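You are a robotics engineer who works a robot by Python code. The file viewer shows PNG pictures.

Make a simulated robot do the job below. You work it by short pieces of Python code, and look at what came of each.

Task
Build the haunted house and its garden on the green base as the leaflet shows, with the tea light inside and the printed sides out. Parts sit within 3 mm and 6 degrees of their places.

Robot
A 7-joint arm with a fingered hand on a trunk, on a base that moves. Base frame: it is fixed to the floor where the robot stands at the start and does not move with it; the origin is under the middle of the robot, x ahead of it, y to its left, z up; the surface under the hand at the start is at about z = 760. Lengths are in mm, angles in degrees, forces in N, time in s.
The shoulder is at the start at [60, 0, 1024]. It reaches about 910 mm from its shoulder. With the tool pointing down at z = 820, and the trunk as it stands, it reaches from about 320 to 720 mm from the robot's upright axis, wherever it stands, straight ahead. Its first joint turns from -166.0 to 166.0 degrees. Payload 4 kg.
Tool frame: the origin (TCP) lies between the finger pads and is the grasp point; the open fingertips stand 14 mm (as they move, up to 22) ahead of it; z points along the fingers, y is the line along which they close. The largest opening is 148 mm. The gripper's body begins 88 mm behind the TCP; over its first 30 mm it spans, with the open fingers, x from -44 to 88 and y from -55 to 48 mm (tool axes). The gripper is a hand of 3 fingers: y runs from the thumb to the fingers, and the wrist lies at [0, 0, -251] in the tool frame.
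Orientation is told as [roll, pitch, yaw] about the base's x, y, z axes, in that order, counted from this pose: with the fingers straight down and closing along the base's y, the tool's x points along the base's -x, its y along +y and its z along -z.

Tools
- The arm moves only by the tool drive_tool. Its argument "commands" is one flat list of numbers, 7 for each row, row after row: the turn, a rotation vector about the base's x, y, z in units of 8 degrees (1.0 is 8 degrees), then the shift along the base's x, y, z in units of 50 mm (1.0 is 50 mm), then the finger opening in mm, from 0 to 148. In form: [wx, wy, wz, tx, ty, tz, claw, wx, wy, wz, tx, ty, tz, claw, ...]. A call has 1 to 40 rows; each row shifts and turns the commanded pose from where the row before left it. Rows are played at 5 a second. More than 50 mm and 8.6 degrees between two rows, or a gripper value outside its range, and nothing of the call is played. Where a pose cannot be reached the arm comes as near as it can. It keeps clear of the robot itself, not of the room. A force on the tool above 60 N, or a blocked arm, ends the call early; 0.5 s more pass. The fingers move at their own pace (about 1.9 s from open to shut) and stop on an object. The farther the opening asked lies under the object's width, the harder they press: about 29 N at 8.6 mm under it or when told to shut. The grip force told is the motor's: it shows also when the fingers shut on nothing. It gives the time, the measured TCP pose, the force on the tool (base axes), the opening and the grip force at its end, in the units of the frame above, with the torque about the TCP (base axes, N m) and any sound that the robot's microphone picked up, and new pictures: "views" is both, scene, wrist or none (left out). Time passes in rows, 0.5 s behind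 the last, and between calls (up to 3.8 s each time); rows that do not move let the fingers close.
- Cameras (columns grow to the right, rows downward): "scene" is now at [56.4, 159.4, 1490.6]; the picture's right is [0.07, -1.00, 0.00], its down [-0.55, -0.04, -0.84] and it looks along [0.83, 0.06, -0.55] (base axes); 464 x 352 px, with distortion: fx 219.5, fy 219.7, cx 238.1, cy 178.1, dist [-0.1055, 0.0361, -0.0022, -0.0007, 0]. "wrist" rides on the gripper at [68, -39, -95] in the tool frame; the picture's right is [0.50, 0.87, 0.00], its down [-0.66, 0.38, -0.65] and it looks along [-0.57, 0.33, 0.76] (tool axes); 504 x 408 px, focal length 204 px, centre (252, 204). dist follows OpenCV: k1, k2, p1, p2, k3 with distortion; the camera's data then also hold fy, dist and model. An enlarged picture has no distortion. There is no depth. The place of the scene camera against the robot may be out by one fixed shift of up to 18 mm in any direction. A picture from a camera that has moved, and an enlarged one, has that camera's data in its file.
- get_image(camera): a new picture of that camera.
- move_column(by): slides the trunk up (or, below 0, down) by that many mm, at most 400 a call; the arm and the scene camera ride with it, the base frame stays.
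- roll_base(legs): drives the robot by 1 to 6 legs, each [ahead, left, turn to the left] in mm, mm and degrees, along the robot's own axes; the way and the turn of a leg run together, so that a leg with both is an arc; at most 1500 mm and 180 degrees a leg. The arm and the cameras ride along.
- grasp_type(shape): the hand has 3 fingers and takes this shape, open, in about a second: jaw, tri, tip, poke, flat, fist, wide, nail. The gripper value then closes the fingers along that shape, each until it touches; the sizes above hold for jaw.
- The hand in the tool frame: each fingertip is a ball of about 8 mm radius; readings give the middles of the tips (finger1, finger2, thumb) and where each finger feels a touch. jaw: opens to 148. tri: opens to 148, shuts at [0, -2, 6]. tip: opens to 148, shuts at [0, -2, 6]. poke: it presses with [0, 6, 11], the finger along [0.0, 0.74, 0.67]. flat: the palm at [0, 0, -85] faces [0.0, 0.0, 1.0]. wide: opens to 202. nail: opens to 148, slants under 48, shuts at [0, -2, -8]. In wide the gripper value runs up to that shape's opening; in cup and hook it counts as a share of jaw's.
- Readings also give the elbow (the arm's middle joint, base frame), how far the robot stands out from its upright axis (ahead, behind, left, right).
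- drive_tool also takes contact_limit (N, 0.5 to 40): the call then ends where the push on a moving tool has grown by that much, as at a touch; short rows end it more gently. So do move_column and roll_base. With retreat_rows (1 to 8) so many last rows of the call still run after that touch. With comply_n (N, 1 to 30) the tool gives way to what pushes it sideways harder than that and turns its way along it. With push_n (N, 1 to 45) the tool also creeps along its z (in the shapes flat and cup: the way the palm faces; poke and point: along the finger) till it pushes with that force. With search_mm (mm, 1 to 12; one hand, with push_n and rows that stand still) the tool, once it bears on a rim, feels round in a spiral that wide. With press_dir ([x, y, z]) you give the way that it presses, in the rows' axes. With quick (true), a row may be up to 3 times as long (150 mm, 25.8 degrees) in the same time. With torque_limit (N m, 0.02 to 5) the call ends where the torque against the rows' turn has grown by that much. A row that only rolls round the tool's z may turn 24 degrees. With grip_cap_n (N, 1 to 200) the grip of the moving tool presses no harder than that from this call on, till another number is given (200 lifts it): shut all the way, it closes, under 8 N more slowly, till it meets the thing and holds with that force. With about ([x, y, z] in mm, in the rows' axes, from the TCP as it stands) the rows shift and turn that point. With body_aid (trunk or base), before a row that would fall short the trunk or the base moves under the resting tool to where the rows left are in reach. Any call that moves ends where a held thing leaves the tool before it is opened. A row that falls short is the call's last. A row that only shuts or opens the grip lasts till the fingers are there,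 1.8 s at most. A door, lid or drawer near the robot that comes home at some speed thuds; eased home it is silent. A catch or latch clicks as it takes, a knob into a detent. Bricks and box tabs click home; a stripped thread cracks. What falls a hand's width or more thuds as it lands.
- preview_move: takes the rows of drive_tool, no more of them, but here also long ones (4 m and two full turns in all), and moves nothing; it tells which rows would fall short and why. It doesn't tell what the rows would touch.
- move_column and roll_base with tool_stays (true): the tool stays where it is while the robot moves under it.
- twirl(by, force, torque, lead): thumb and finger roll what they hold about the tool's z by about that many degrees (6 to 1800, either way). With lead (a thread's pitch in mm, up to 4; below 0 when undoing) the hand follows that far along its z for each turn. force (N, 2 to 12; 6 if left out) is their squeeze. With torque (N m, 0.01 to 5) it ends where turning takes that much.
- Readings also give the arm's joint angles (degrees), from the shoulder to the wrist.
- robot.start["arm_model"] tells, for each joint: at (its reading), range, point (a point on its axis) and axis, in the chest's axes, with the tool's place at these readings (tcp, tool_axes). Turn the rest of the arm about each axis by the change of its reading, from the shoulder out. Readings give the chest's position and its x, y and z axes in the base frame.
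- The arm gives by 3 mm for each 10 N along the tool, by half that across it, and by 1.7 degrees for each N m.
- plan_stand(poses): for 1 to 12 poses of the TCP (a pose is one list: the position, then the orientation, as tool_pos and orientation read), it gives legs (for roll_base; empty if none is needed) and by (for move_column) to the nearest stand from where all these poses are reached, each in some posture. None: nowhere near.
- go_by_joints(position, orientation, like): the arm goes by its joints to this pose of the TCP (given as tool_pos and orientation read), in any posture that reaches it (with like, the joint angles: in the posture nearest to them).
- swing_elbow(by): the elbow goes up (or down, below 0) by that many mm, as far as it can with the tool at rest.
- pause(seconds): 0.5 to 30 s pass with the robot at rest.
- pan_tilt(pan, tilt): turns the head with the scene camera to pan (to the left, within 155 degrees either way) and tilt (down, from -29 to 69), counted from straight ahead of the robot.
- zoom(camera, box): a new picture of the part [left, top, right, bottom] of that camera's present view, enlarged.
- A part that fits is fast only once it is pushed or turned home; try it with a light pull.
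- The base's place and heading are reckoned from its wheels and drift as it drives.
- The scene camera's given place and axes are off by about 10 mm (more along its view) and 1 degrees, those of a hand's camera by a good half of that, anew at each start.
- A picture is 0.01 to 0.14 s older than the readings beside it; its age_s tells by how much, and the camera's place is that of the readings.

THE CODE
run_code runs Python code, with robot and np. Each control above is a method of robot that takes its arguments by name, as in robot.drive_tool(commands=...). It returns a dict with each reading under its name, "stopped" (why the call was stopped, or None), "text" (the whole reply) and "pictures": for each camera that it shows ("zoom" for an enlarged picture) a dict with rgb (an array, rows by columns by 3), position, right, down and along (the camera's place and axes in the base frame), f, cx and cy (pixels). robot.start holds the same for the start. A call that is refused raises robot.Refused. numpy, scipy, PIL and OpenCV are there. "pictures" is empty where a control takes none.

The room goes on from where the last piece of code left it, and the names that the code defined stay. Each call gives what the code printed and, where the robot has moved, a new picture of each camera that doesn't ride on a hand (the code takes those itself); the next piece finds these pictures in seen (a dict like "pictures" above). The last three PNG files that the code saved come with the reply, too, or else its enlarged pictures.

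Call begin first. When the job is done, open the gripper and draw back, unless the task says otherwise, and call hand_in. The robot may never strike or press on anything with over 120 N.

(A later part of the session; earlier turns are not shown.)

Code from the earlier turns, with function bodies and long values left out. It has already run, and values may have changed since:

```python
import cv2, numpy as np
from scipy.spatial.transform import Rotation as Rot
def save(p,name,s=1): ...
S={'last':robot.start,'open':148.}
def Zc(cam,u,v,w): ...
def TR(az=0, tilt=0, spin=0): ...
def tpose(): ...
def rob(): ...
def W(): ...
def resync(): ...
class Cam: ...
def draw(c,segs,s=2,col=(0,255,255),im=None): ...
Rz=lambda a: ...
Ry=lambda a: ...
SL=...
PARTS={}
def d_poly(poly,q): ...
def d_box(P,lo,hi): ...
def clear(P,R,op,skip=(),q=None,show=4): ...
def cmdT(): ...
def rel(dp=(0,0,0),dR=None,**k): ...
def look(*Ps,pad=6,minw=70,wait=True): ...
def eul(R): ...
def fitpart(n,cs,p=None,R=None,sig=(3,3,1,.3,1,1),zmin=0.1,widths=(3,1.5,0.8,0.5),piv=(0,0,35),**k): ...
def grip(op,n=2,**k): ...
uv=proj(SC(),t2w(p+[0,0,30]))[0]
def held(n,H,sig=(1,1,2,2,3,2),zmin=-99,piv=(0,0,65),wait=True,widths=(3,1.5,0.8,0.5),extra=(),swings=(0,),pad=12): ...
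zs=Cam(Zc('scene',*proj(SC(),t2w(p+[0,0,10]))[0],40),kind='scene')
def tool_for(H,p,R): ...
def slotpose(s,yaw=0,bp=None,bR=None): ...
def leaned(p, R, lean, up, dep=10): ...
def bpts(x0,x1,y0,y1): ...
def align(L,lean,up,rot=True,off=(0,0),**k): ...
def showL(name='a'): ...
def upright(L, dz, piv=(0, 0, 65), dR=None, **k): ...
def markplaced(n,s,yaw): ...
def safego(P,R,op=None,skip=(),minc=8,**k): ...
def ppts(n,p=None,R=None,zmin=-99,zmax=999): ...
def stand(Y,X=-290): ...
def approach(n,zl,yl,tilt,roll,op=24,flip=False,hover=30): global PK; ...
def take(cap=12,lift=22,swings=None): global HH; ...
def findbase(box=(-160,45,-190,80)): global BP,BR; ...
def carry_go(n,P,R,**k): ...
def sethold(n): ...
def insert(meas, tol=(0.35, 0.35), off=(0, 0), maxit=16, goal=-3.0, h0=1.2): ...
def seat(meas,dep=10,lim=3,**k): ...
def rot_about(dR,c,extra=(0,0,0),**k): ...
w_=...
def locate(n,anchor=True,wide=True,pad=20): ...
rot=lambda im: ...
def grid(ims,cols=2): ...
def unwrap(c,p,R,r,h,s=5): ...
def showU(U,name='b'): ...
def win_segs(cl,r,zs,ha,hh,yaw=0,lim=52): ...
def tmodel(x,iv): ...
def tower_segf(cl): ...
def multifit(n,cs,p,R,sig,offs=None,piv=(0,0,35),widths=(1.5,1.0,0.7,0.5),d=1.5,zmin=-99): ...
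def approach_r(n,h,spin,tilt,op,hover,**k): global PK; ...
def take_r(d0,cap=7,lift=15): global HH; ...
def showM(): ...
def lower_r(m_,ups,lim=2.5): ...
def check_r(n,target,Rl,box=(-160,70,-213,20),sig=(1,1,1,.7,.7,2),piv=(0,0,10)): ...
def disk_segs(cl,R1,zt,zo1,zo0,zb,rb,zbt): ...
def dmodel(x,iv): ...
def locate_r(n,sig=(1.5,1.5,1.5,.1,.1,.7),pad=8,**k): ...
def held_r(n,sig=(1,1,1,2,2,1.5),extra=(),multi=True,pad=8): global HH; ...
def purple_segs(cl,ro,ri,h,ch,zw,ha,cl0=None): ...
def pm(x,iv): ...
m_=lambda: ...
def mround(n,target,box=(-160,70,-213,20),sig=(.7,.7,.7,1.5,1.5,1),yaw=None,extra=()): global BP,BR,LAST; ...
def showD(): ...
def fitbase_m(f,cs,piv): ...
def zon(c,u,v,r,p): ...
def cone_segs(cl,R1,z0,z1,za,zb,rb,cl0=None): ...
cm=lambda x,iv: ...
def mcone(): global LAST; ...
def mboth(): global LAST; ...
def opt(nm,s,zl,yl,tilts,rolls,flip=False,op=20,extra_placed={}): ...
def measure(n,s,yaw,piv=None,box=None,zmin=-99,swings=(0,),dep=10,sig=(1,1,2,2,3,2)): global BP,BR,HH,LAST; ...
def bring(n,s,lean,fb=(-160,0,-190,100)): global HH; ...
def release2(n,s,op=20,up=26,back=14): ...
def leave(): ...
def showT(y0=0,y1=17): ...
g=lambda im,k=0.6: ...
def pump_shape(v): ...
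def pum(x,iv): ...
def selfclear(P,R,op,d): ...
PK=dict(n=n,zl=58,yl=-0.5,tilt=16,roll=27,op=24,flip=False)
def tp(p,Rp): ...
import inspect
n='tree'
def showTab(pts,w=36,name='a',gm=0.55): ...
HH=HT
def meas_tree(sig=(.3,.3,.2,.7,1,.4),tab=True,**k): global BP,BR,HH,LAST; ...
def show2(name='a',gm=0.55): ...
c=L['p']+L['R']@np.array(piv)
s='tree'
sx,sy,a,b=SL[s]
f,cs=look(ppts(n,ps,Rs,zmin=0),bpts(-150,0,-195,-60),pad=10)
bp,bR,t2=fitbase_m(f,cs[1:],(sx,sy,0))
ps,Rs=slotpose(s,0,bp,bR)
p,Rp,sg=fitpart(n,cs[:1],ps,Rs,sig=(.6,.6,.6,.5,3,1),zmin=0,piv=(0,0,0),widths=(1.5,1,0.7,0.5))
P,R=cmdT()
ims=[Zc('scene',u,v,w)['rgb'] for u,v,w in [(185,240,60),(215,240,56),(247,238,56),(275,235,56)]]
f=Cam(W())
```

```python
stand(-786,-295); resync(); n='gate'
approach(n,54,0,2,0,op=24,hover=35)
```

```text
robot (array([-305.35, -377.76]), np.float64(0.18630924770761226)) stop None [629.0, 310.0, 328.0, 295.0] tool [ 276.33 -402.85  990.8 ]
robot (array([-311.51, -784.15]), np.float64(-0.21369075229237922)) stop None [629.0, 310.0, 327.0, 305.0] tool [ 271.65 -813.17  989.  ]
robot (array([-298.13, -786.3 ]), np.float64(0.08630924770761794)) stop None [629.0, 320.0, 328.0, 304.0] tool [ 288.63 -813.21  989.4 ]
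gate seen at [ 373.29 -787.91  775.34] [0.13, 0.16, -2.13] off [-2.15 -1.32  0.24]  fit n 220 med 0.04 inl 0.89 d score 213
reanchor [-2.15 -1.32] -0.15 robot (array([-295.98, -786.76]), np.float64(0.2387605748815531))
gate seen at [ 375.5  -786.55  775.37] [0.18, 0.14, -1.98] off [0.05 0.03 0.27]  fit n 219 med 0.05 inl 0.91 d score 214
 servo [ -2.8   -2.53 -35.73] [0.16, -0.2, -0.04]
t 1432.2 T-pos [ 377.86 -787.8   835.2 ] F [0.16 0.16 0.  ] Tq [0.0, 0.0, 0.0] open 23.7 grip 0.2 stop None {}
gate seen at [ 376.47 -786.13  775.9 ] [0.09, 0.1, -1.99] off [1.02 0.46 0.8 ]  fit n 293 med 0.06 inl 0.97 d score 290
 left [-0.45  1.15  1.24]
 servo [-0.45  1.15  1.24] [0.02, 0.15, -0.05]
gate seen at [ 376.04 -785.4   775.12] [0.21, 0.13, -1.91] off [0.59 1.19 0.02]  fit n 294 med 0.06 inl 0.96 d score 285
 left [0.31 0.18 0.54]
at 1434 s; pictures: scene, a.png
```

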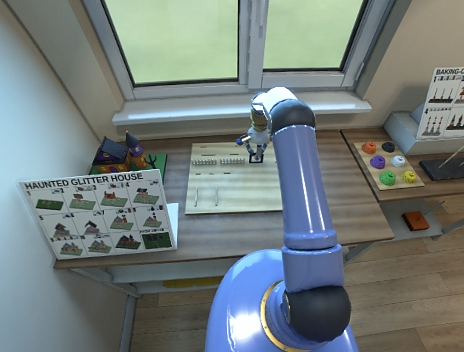

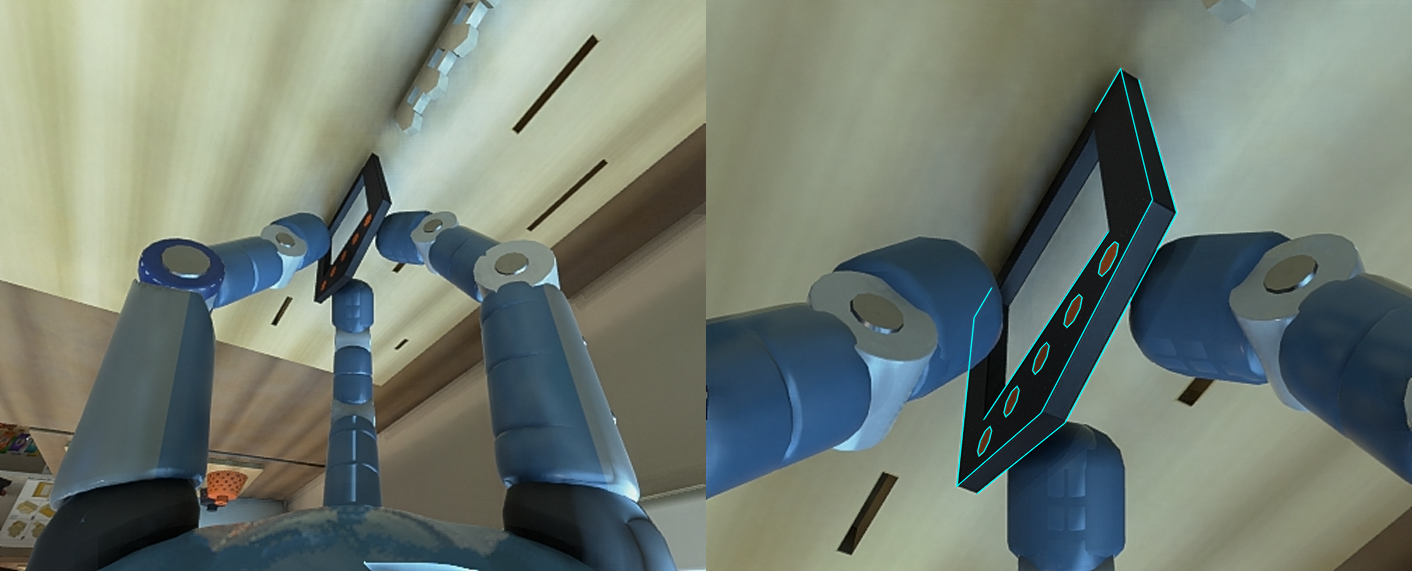

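```python
take(cap=9)
```

```text
t 1435.0 T-pos [ 376.56 -785.92  834.9 ] F [-0.68 -0.83  0.8 ] Tq [0.02, 0.05, 0.02] open 15.9 grip 0.1 stop None {}
t 1436.5 T-pos [ 376.43 -785.99  834.8 ] F [-0.26  0.5  -0.9 ] Tq [0.01, 0.02, 0.0] open 2.3 grip 9.0 stop None {'touch': [[4.0, 1.5, 4.4], [-3.7, 2.1, 4.5], [-0.3, -3.3, 6.3]]}
[[5.7, 6.1, 5.9], [-6.1, 6.1, 4.8], [0.3, -9.5, 6.7]]
t 1438.6 T-pos [ 377.08 -786.61  859.  ] F [-0.06 -0.19  0.1 ] Tq [-0.0, 0.03, 0.01] open 1.7 grip 9.0 stop None {'touch': [[3.0, 2.1, 6.6], [-3.0, 1.8, 5.5], [0.0, -4.0, 6.0]]}
[[5.7, 5.2, 5.2], [-6.1, 6.1, 4.8], [0.1, -9.5, 6.7]]
fit n 257 med 0.06 inl 0.84 d [-0.07, -0.03, 0.2, 0.15, -0.03, 0.09] sd [0.14, 0.19, 0.38, 0.22, 0.07, 0.11] scores [234, 157, 234, 235, 153]
gate at [ 380.85 -787.29  798.7 ] [0.37, -6.01, -1.91] in-hand pivot [-0.26, -2.17, 5.13] turned [0.1, -6.22, 0.13]
at 1439 s; pictures: scene, a.png
```

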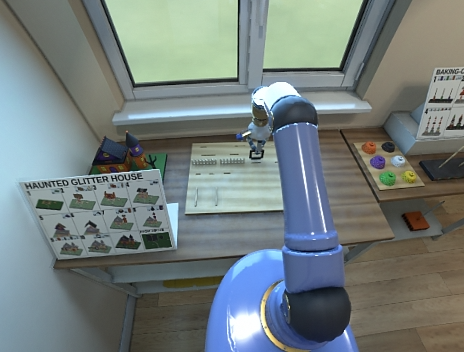

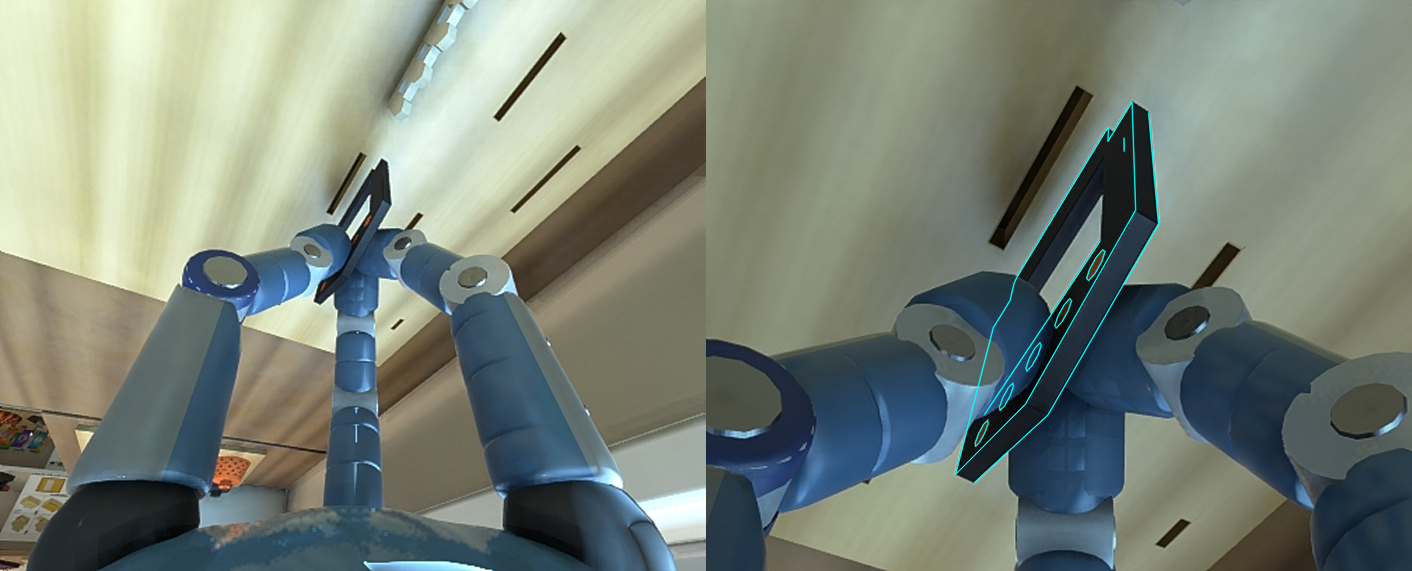

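```python
def bring2(n,s,lean,fb,hx=285,hy=None,up=85):
    global HH
    piv=(0,PK['yl'],PK['zl']); P,R=cmdT(); (x,y),h=rob()
    carry_go(n,P+[-8,0,70],R,step=15,minh=2,minc=4); carry_go(n,[305,min(y,-480),990],TR(0,0,-90))
    stand(-372,-292); resync()
    f,cs,p,Rp,sg,HH=held(n,HH,piv=piv,swings=(0,-2,2),pad=20,sig=(.5,.5,.5,1,3,1))
    ps,Rs=slotpose(s,0); P,R=tool_for(HH,*leaned(np.array([hx,ps[1] if hy is None else hy,ps[2]]),Rs,lean,up))
    carry_go(n,[P[0],P[1],990],R); carry_go(n,P,R); sethold(n); save(findbase(fb),'b'); print(S['last']['joint angles'])
bring2('gate','gate',2,fb=(-160,-40,-80,115))
f=Cam(W())
wedge=[]
for Y in (-60,-400):
    Q=[(5,Y,760),(202,Y,760),(160,Y,1030)]
    for a,b in zip(Q,Q[1:]+Q[:1]):
        for t in np.linspace(0,1,11)[:-1]:
            A=np.array(a)+t*(np.array(b)-a); B=np.array(a)+(t+.1)*(np.array(b)-a)
            if ((np.array([A,B])-f.o)@f.R[:,2]).min()>20: wedge.append((A,B))
save(draw(f,wedge,2.2),'a')
```

```text
robot (array([-308.  , -786.96]), np.float64(-0.061239425118444046)) stop None [648.0, 312.0, 328.0, 304.0] tool [ 291.1  -789.65  991.  ]
robot (array([-313.84, -372.3 ]), np.float64(-0.061239425118444046)) stop None [648.0, 312.0, 328.0, 291.0] tool [ 285.5  -370.56  989.6 ]
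robot (array([-293.45, -369.81]), np.float64(0.13876057488154458)) stop None [648.0, 289.0, 328.0, 290.0] tool [ 307.4  -369.59  989.6 ]
fit n 255 med 0.05 inl 0.87 d [-0.02, -0.1, 0.09, 0.21, -0.01, 0.04] sd [0.1, 0.16, 0.29, 0.22, 0.06, 0.1] scores [234, 235, 236]
gate at [ 310.88 -369.44  929.87] [0.63, -4.53, -0.5] in-hand pivot [-0.18, -2.27, 4.79] turned [0.06, -0.3, -0.01]
base [ 394.39 -162.95  780.95] [0.01, 0.12, -0.01] score 342 335
reanchor [-1.26  3.55] 0.04 robot (array([-292.13, -372.98]), np.float64(0.10267167141380185))
[-15.1, 43.1, 1.9, 78.7, -1.0, 60.6, 17.7]
at 1451 s; pictures: scene, b.png, a.png
```

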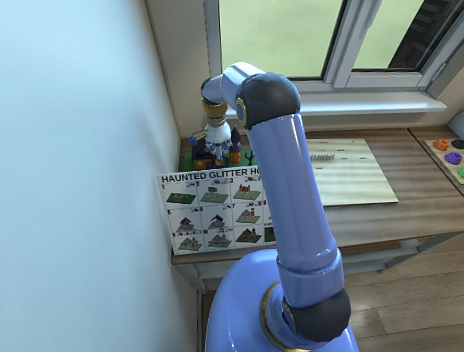

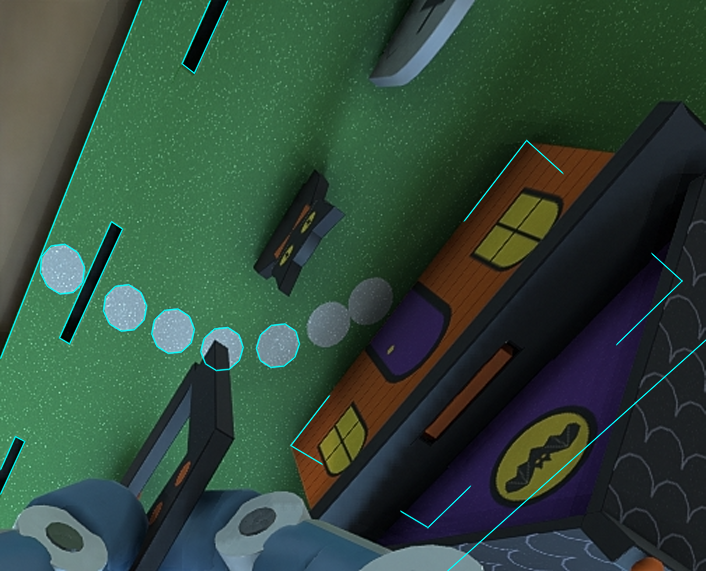

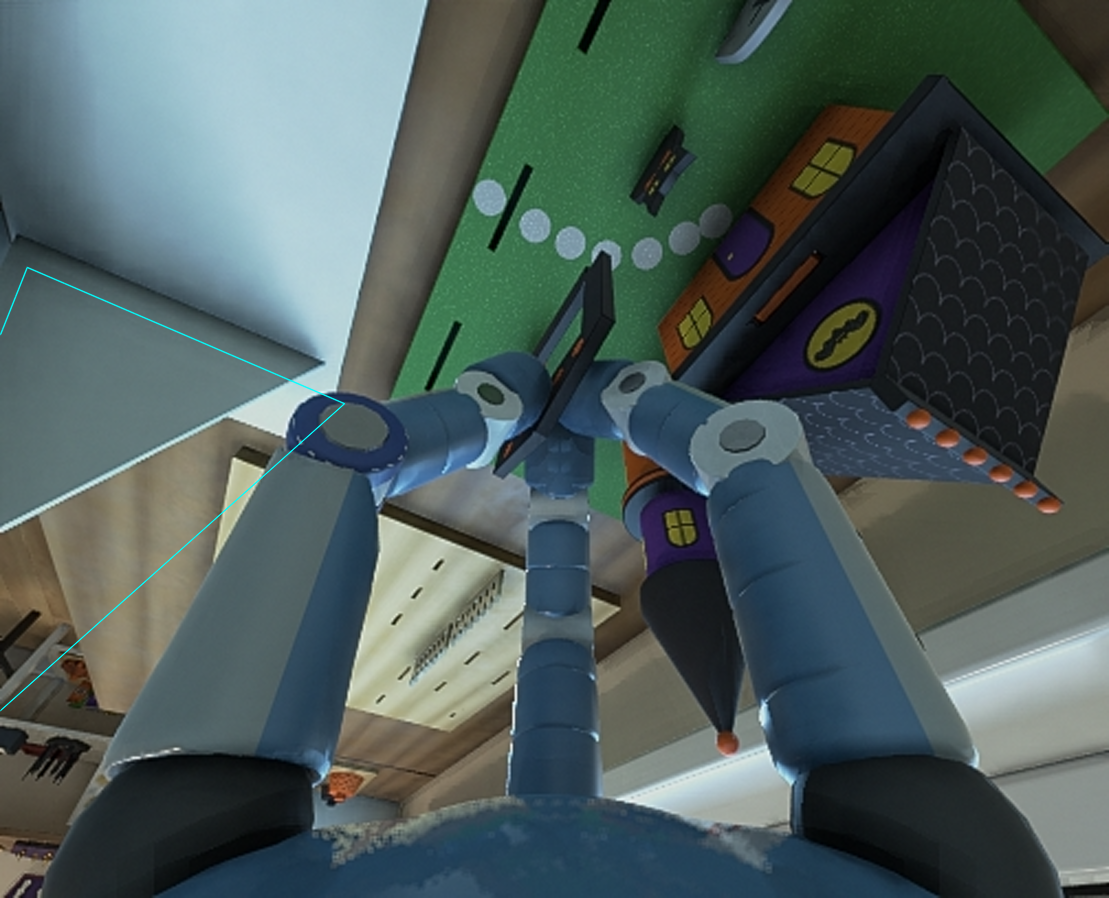

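```python
def rayT(c,u,v): return c.R@np.array([(u-c.cx)/c.f,(v-c.cy)/c.f,1.0]) if hasattr(c,'cx') else None
print([a for a in dir(f) if not a.startswith('_')])
d1=rayT(f,323/2.2,362/2.2); A=f.o+d1*(763-f.o[2])/d1[2]; d2=rayT(f,0,530/2.2); B=f.o+d2*(A[1]-f.o[1])/d2[1]; print(A,B)
ps,Rs=slotpose('gate',0); box=(-160,-60,-75,60)
carry_go(n,*tool_for(HH,*leaned(ps+[16,0,0],Rs,2,50)),step=12,minh=4,minc=6)
carry_go(n,*tool_for(HH,*leaned(ps+[9,0,0],Rs,2,12)),step=10,minh=4,minc=6)
meas=lambda **k:measure(n,'gate',0,box=box,**{'sig':(.5,.5,.5,1,2,1),**k})
L=meas(); showL()
save(np.hstack([draw(L['f'],[],1.6),draw(L['cs'][0],L['sg'],1.6)]),'b')
```

```text
['R', 'cx', 'cy', 'dist', 'f', 'hit', 'im', 'o', 'proj', 'ray', 'warp']
[ 181.52 -369.42  763.  ] [ 135.98 -369.42  932.37]
tab [10.03, 0.61, 11.45] ang [-0.1, -2.4, 0.1] | n 258 med 0.06 inl 0.86 [-0.15, -2.33, 4.71] turned [-0.02, -0.43, -0.07] | n 851 med 0.12 inl 0.88  [0.31 0.17] F [-0.07  0.3  -0.16]
at 1454 s; pictures: scene, a.png, b.png
```

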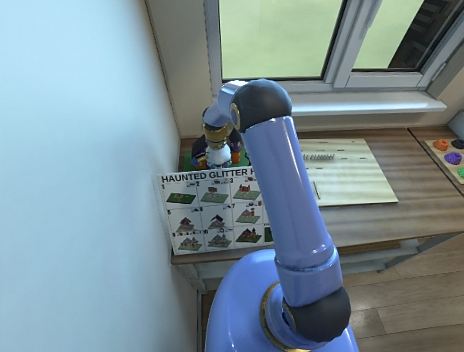

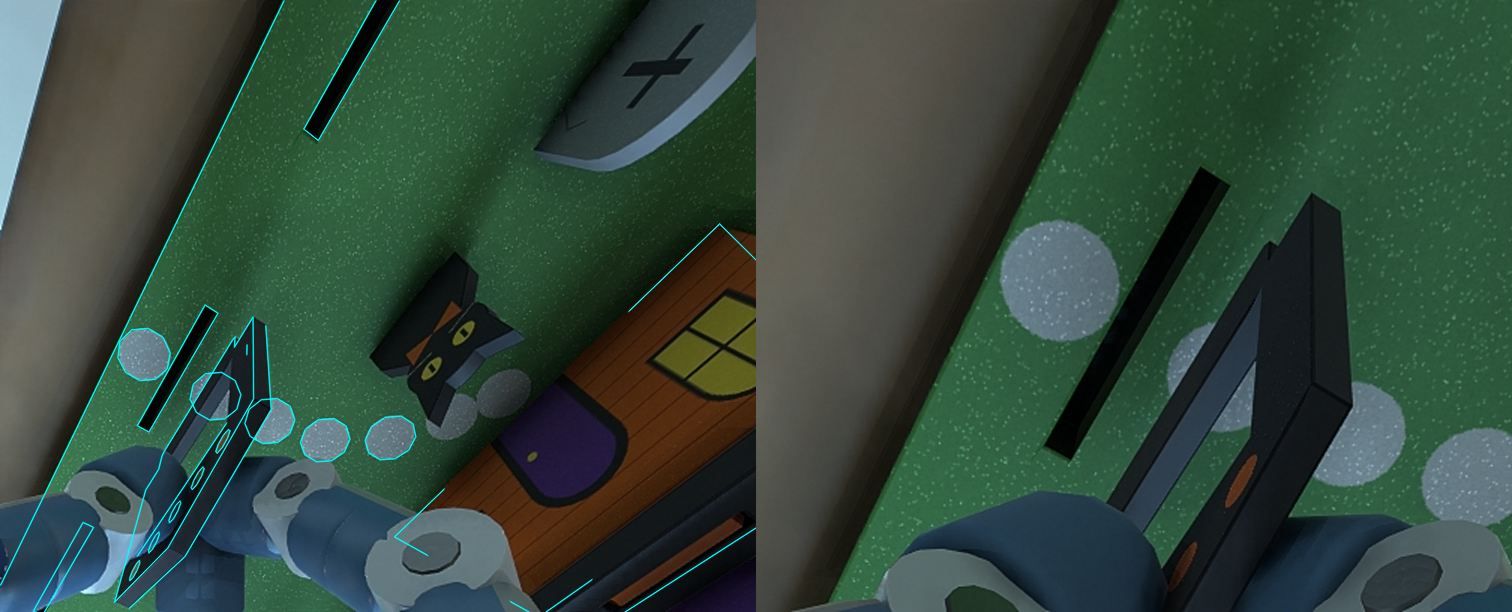

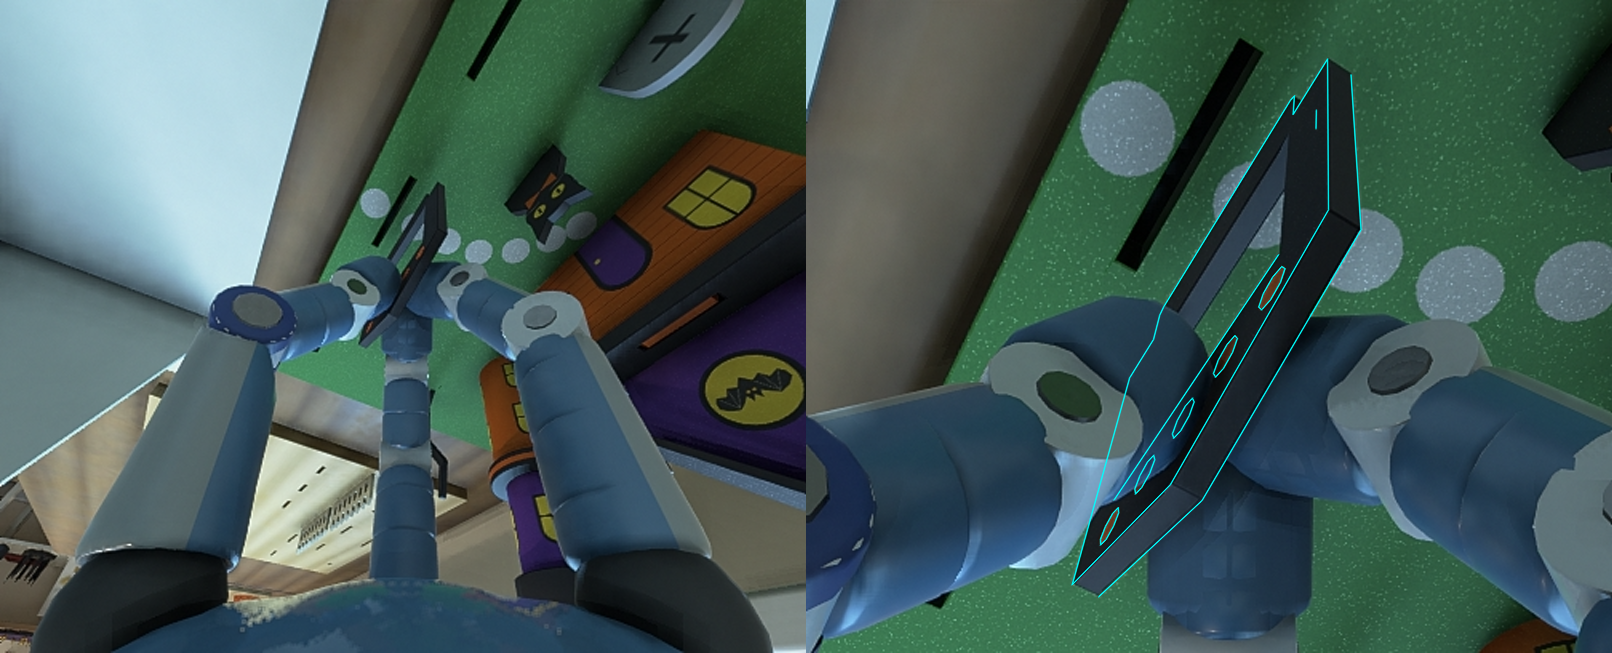

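```python
def d_env(P):
    xz=P[:,[0,2]]
    lf=np.minimum(np.hypot(np.maximum(0,-455-P[:,1]),d_poly([(5,760),(202,760),(202,770),(22,770),(164,1026),(153,1030)],xz)),np.hypot(np.maximum(0,-400-P[:,1]),d_poly([(5,760),(190,760),(135,968),(164,1026),(153,1030)],xz)))
    return dict(sill=d_box(P,[531,-1400,895],[700,-160,935]),wall=np.minimum(580-P[:,0],-16-P[:,1]),table=d_box(P,[-22,-1320,0],[600,0,760]),
      tray=d_box(P,[130,-955,750],[520,-485,776]),base=d_box(P,[232,-380,750],[463,-45,779.5]),leaflet=lf)
align(L,2,4,off=(7,0)); L=meas(sig=(.2,.1,.1,.3,1,.5)); HG=HH
meas=lambda **k:measure(n,'gate',0,box=box,**{'sig':(.1,.1,.1,.2,.5,.2),'zmin':0.1,**k})
L=meas()
align(L,2,2.5,rot=False); L=meas()
print(clear(*tpose(),4,[n],np.array(S['last']['joint angles'])))
showTab([[0,31,0],[0,-22,-10],[0,-22,-14],[0,24,-14]],w=40)
```

```text
tab [7.46, -0.25, 3.89] ang [-0.2, -2.3, -0.0] | n 257 med 0.07 inl 0.88 [-0.09, -2.32, 4.73] turned [-0.1, 0.02, -0.07] | n 812 med 0.11 inl 0.87  [ 0.26 -0.  ] F [-0.17 -0.34 -0.09]
tab [7.49, -0.2, 3.87] ang [-0.2, -2.3, -0.0] | n 224 med 0.08 inl 0.83 [-0.07, -2.33, 4.74] turned [0.02, -0.0, 0.01] | n 818 med 0.11 inl 0.88  [ 0.27 -0.01] F [-0.14 -0.18 -0.01]
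tab [0.02, -0.12, 3.49] ang [-0.1, -2.3, 0.0] | n 224 med 0.09 inl 0.88 [-0.14, -2.34, 4.71] turned [0.07, -0.01, 0.1] | n 800 med 0.11 inl 0.86  [ 0.18 -0.04] F [-0.35  0.13  0.17]
[(37.6, 'cat', 4), (39.6, 'leaflet', 2), (56.4, 'pump', 7), (59.1, 'base', 3)]
at 1457 s; pictures: scene, a.png
```

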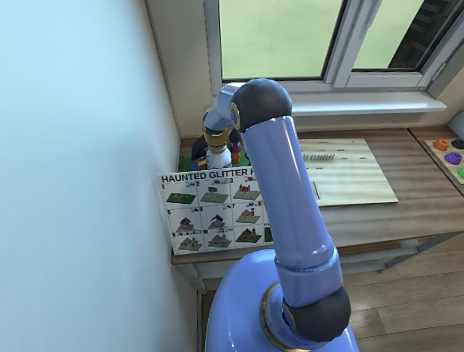

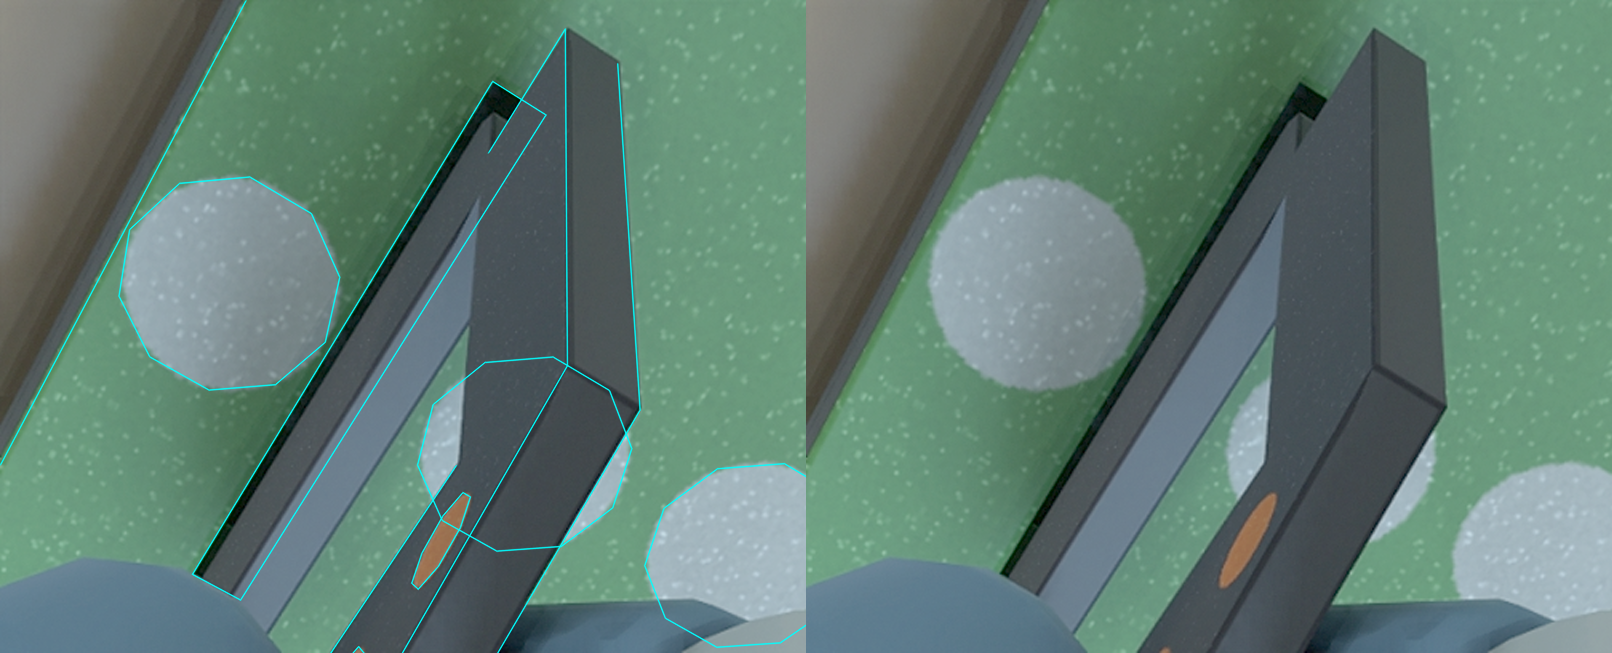

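```python
ok=insert(meas,tol=(.35,.7),off=(.05,0),maxit=8)
showTab([[0,31,0],[0,-22,-10],[0,-22,-14],[0,24,-14]],w=40)
```

```text
tab [0.14, -0.11, 0.86] ang [-0.1, -2.2, 0.0] | n 225 med 0.09 inl 0.88 [-0.15, -2.34, 4.71] turned [0.03, 0.01, -0.0] | n 707 med 0.10 inl 0.87  [ 0.2  -0.13] F [-0.03  0.23  0.04]
tab [0.19, 0.08, -1.27] ang [-0.0, -2.2, 0.0] | n 225 med 0.09 inl 0.91 [-0.16, -2.34, 4.7] turned [0.04, -0.0, 0.01] | n 703 med 0.11 inl 0.88  [ 0.35 -0.11] F [ 0.15  0.2  -0.35]
tab [-0.15, 0.43, -1.95] ang [0.0, -2.8, -0.0] | n 226 med 0.08 inl 0.89 [-0.14, -2.35, 4.71] turned [-0.09, -0.52, -0.03] | n 735 med 0.12 inl 0.84  [0.06 0.05] F [ 0.04  0.35 -0.12]
tab [0.11, -0.0, -5.22] ang [-0.3, -2.8, 0.0] | n 226 med 0.08 inl 0.88 [-0.16, -2.35, 4.71] turned [-0.06, -0.03, 0.02] | n 675 med 0.09 inl 0.89  [ 0.3  -0.06] F [-0.17 -0.17 -0.27]
IN
at 1461 s; pictures: scene, a.png
```

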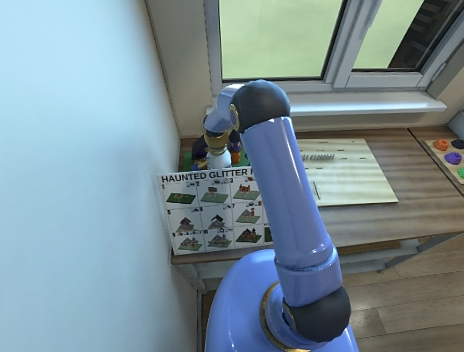

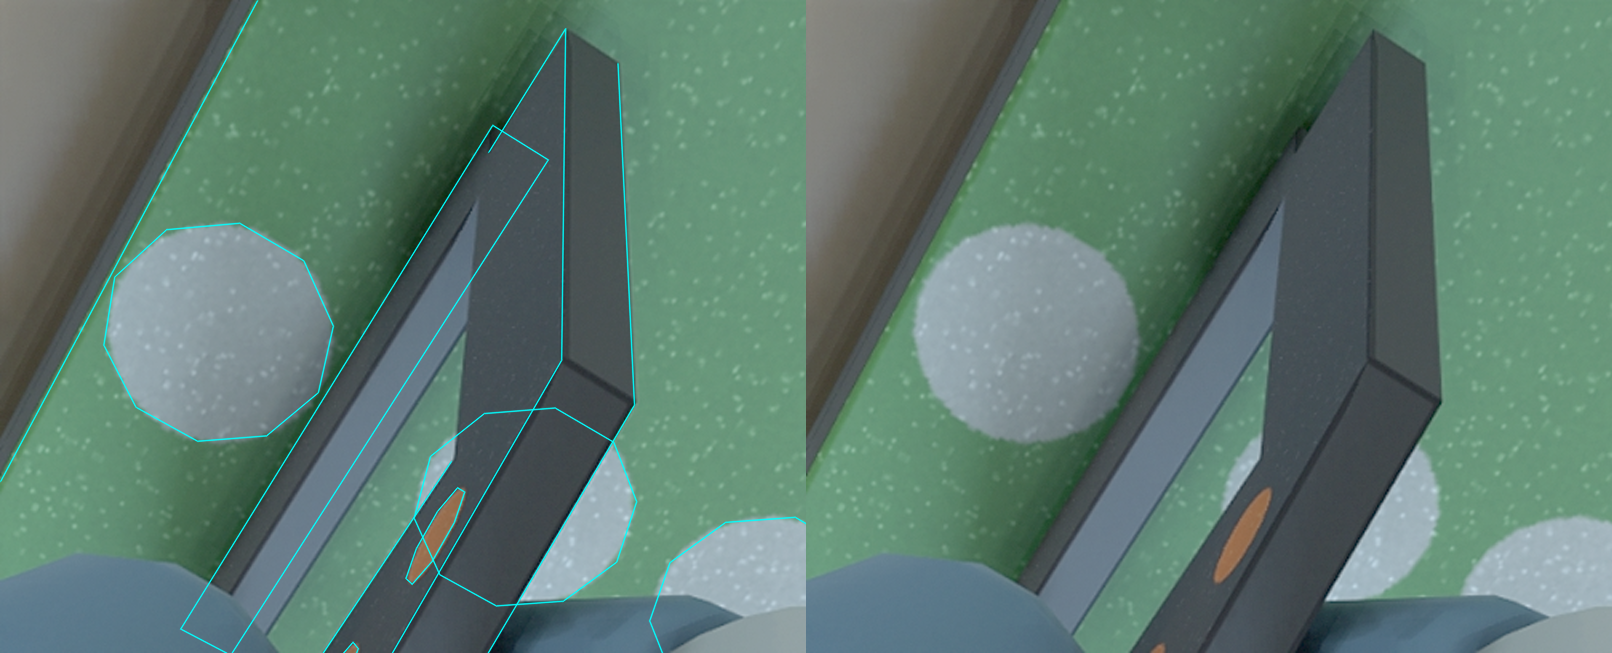

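```python
upright(LAST,1.0,piv=(0,0,54),dR=Ry(1.5),contact_limit=4); L=meas(sig=(.3,.3,.3,.5,2,.5))
L=seat(meas,sig=(.3,.3,.3,.5,2,.5))
if L['e'][2]<-9.3 and abs(L['e'][0])<0.9:
    release2(n,'gate',op=20,up=28,back=4)
```

```text
upright [ 3.13 -0.28 -1.07]
tab [0.2, -0.89, -6.66] ang [-0.0, -0.6, -0.3] | n 223 med 0.07 inl 0.83 [-0.11, -2.31, 4.72] turned [0.19, 0.6, -0.18] | n 675 med 0.10 inl 0.85  [ 0.36 -0.03] F [-0.14 -0.22  0.13]
t 1465.5 T-pos [ 254.7  -214.56  838.6 ] F [-1.58 -0.03  1.4 ] Tq [0.01, -0.0, 0.01] open 1.7 grip 9.1 stop stopped in row 8: the force on the tool changed by as much as was asked; the commanded pose now lies on the row's line, as far along as the tool got {'touch': [None, None, [-0.8, -3.5, 5.9]]}
tab [0.18, -0.26, -9.94] ang [0.1, -0.4, -0.2] | n 227 med 0.06 inl 0.85 [-0.16, -2.31, 4.61] turned [-0.17, 0.2, 0.09] | n 683 med 0.11 inl 0.77  [0.11 0.06] F [ 0.15 -0.13  1.33]
[(23.8, 'cat', 4), (35.9, 'leaflet', 2), (41.3, 'pump', 7), (44.8, 'base', 3)]
t 1468.1 T-pos [ 254.79 -215.95  839.1 ] F [-0.19  0.06  0.2 ] Tq [-0.02, 0.02, -0.03] open 19.2 grip 0.0 stop None {}
 fit n 292 med 0.05 inl 0.93 d [0.03, -0.06, -0.17, 0.02, -0.02, 0.01] sd [0.09, 0.18, 0.34, 0.2, 0.09, 0.08]
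placed gate [-0.04, -0.34, -0.37] [-0.08, 0.13, 0.07]  fit n 724 med 0.12 inl 0.85
at 1471 s; pictures: scene, a.png, b.png
```

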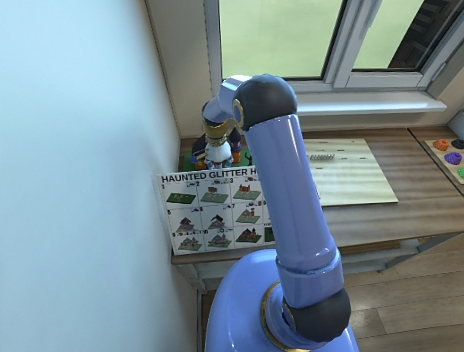

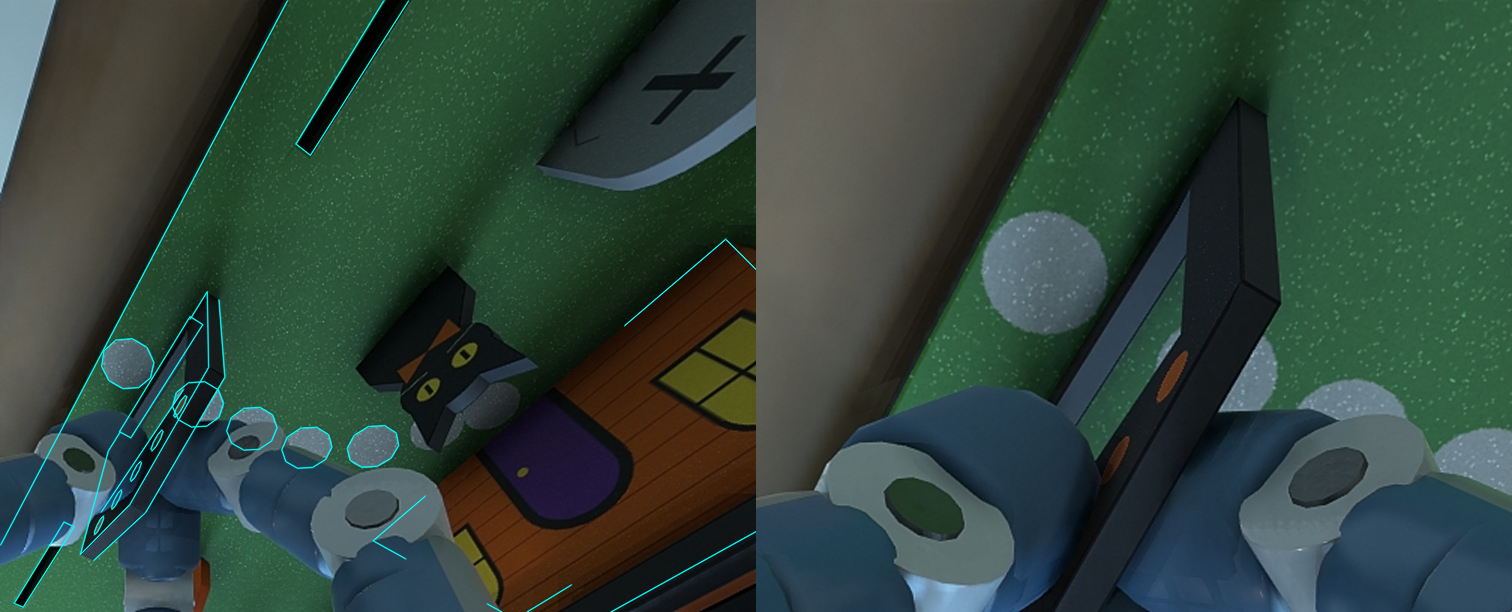

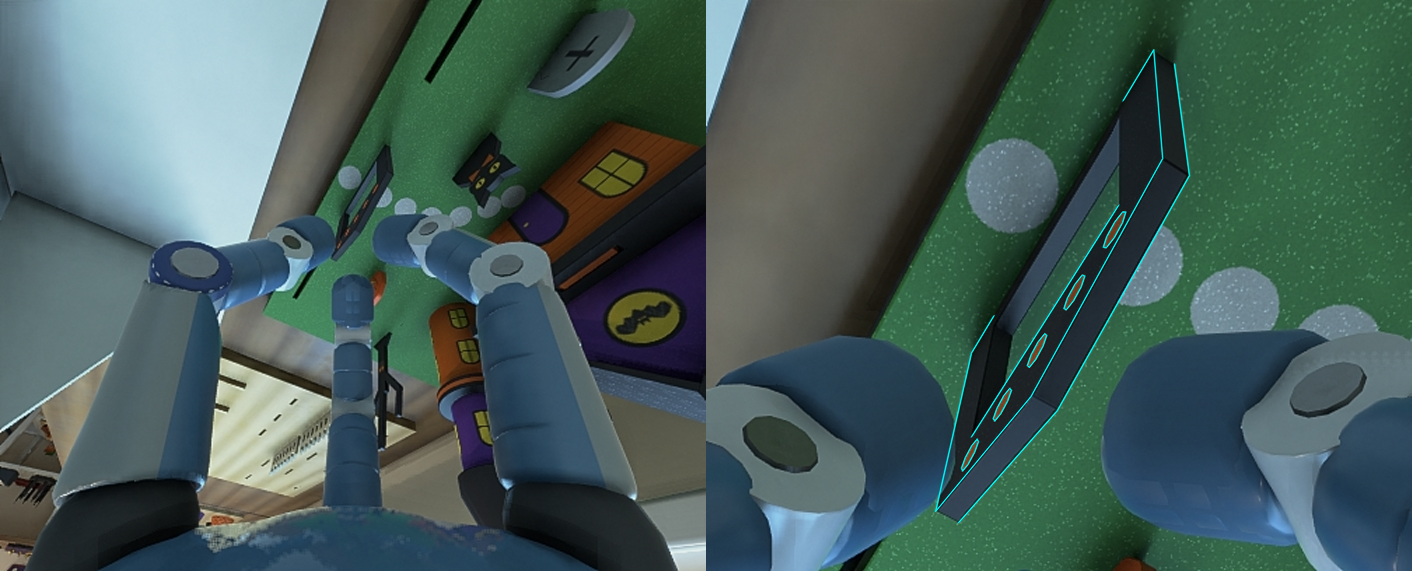

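```python
P,R=cmdT(); safego([280,P[1]-5,950],R,step=18,minc=5); safego([295,-400,990],TR(0,3,-90),step=28,op=24)
stand(-640,-295); resync()
safego([300,-700,860],TR(0,12,-90),step=28,op=60)
f,cs=look(ppts('fen1',zmin=0),ppts('fen2',zmin=0),pad=12)
ims=[]
for nm,c in zip(('fen1','fen2'),cs):
    ims.append(draw(c,[],1.9))
save(np.hstack(ims),'a'); save(draw(f,[],1.6),'b')
```

```text
robot (array([-311.09, -371.93]), np.float64(-0.09732832858618679)) stop None [630.0, 308.0, 328.0, 290.0] tool [ 277.86 -400.21  989.8 ]
robot (array([-308.01, -637.23]), np.float64(-0.1973283285861953)) stop None [630.0, 308.0, 327.0, 299.0] tool [ 277.77 -671.23  989.3 ]
robot (array([-298.7 , -641.95]), np.float64(0.0026716714138075304)) stop None [630.0, 320.0, 328.0, 298.0] tool [ 291.39 -672.27  989.3 ]
at 1481 s; pictures: scene, a.png, b.png
```

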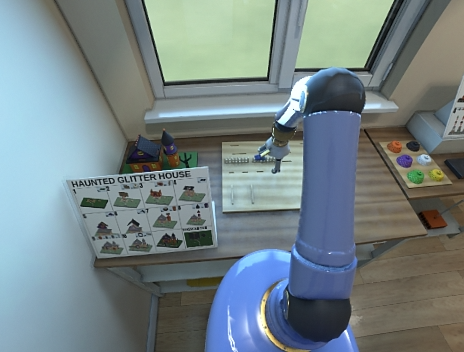

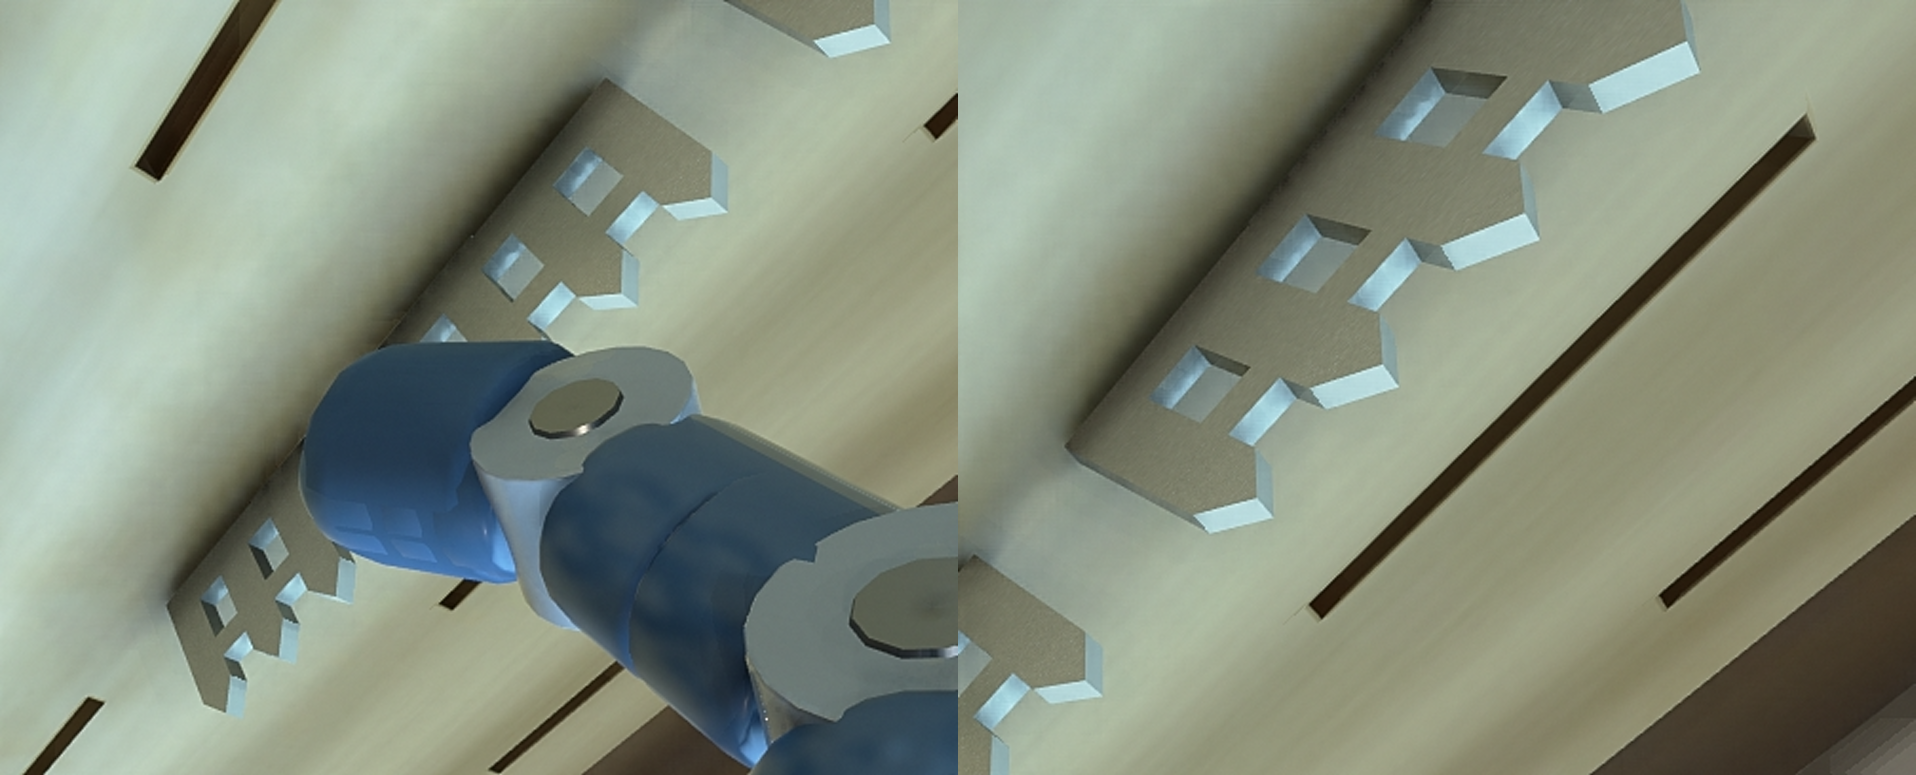

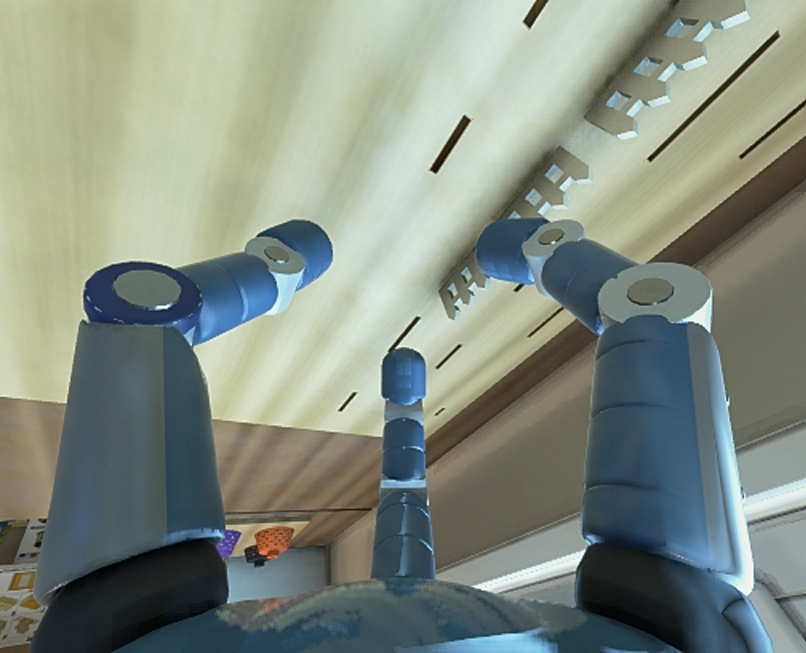

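```python
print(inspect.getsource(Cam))
safego([300,-745,850],TR(0,12,-90),step=28,op=100)
f,cs,p,Rp,sg=locate('fen1')
c=cs[0]; sc_=12
ys=np.arange(62,-62,-1/sc_); zs=np.arange(40,-4,-1/sc_)
YY,ZZ=np.meshgrid(ys,zs); Pw=np.stack([np.full(YY.shape,-2.),YY,ZZ],-1).reshape(-1,3)@Rp.T+p
uv=c.proj(Pw).reshape(*YY.shape,2).astype(np.float32)-0.5
w_=cv2.remap(c.im,uv[...,0],uv[...,1],cv2.INTER_CUBIC)
for y in range(-60,61,10): cv2.line(w_,(int((62-y)*sc_),0),(int((62-y)*sc_),14),(255,0,0),1); cv2.putText(w_,str(y),(int((62-y)*sc_)-10,28),0,0.45,(255,0,0),1)
for z in range(0,40,5): cv2.line(w_,(0,int((40-z)*sc_)),(w_.shape[1],int((40-z)*sc_)),(255,0,0),1); cv2.putText(w_,str(z),(2,int((40-z)*sc_)-2),0,0.45,(255,0,0),1)
save(w_,'a'); save(draw(c,sg,1.9),'b')
```

```text
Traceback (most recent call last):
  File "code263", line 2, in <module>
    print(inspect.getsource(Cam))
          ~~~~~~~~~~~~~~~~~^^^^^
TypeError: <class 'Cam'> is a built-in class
at 1481 s; pictures: none, as the robot has not moved
```

```python
safego([300,-745,850],TR(0,12,-90),step=28,op=100)
f,cs,p,Rp,sg=locate('fen1')
def unw(c,p,Rp,x=-2.,sc_=12):
    ys=np.arange(62,-62,-1/sc_); zs=np.arange(40,-4,-1/sc_)
    YY,ZZ=np.meshgrid(ys,zs); Pw=np.stack([np.full(YY.shape,x),YY,ZZ],-1).reshape(-1,3)@Rp.T+p
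    uv=c.proj(Pw).reshape(*YY.shape,2).astype(np.float32)-0.5
    w_=cv2.remap(c.im,uv[...,0],uv[...,1],cv2.INTER_CUBIC)
    for y in range(-60,61,10): cv2.line(w_,(int((62-y)*sc_),0),(int((62-y)*sc_),14),(255,0,0),1); cv2.putText(w_,str(y),(int((62-y)*sc_)-10,28),0,0.45,(255,0,0),1)
    for z in range(0,40,5): cv2.line(w_,(0,int((40-z)*sc_)),(w_.shape[1],int((40-z)*sc_)),(255,0,0),1); cv2.putText(w_,str(z),(2,int((40-z)*sc_)-2),0,0.45,(255,0,0),1)
    return w_
save(unw(cs[0],p,Rp),'a'); save(draw(cs[0],sg,1.9),'b')
```

```text
fen1 seen at [ 375.57 -684.35  776.4 ] [-0.01, -0.19, -2.07] off [-3.53 -3.44  1.3 ]  fit n 239 med 0.02 inl 0.94 d score 220
at 1483 s; pictures: scene, a.png, b.png
```

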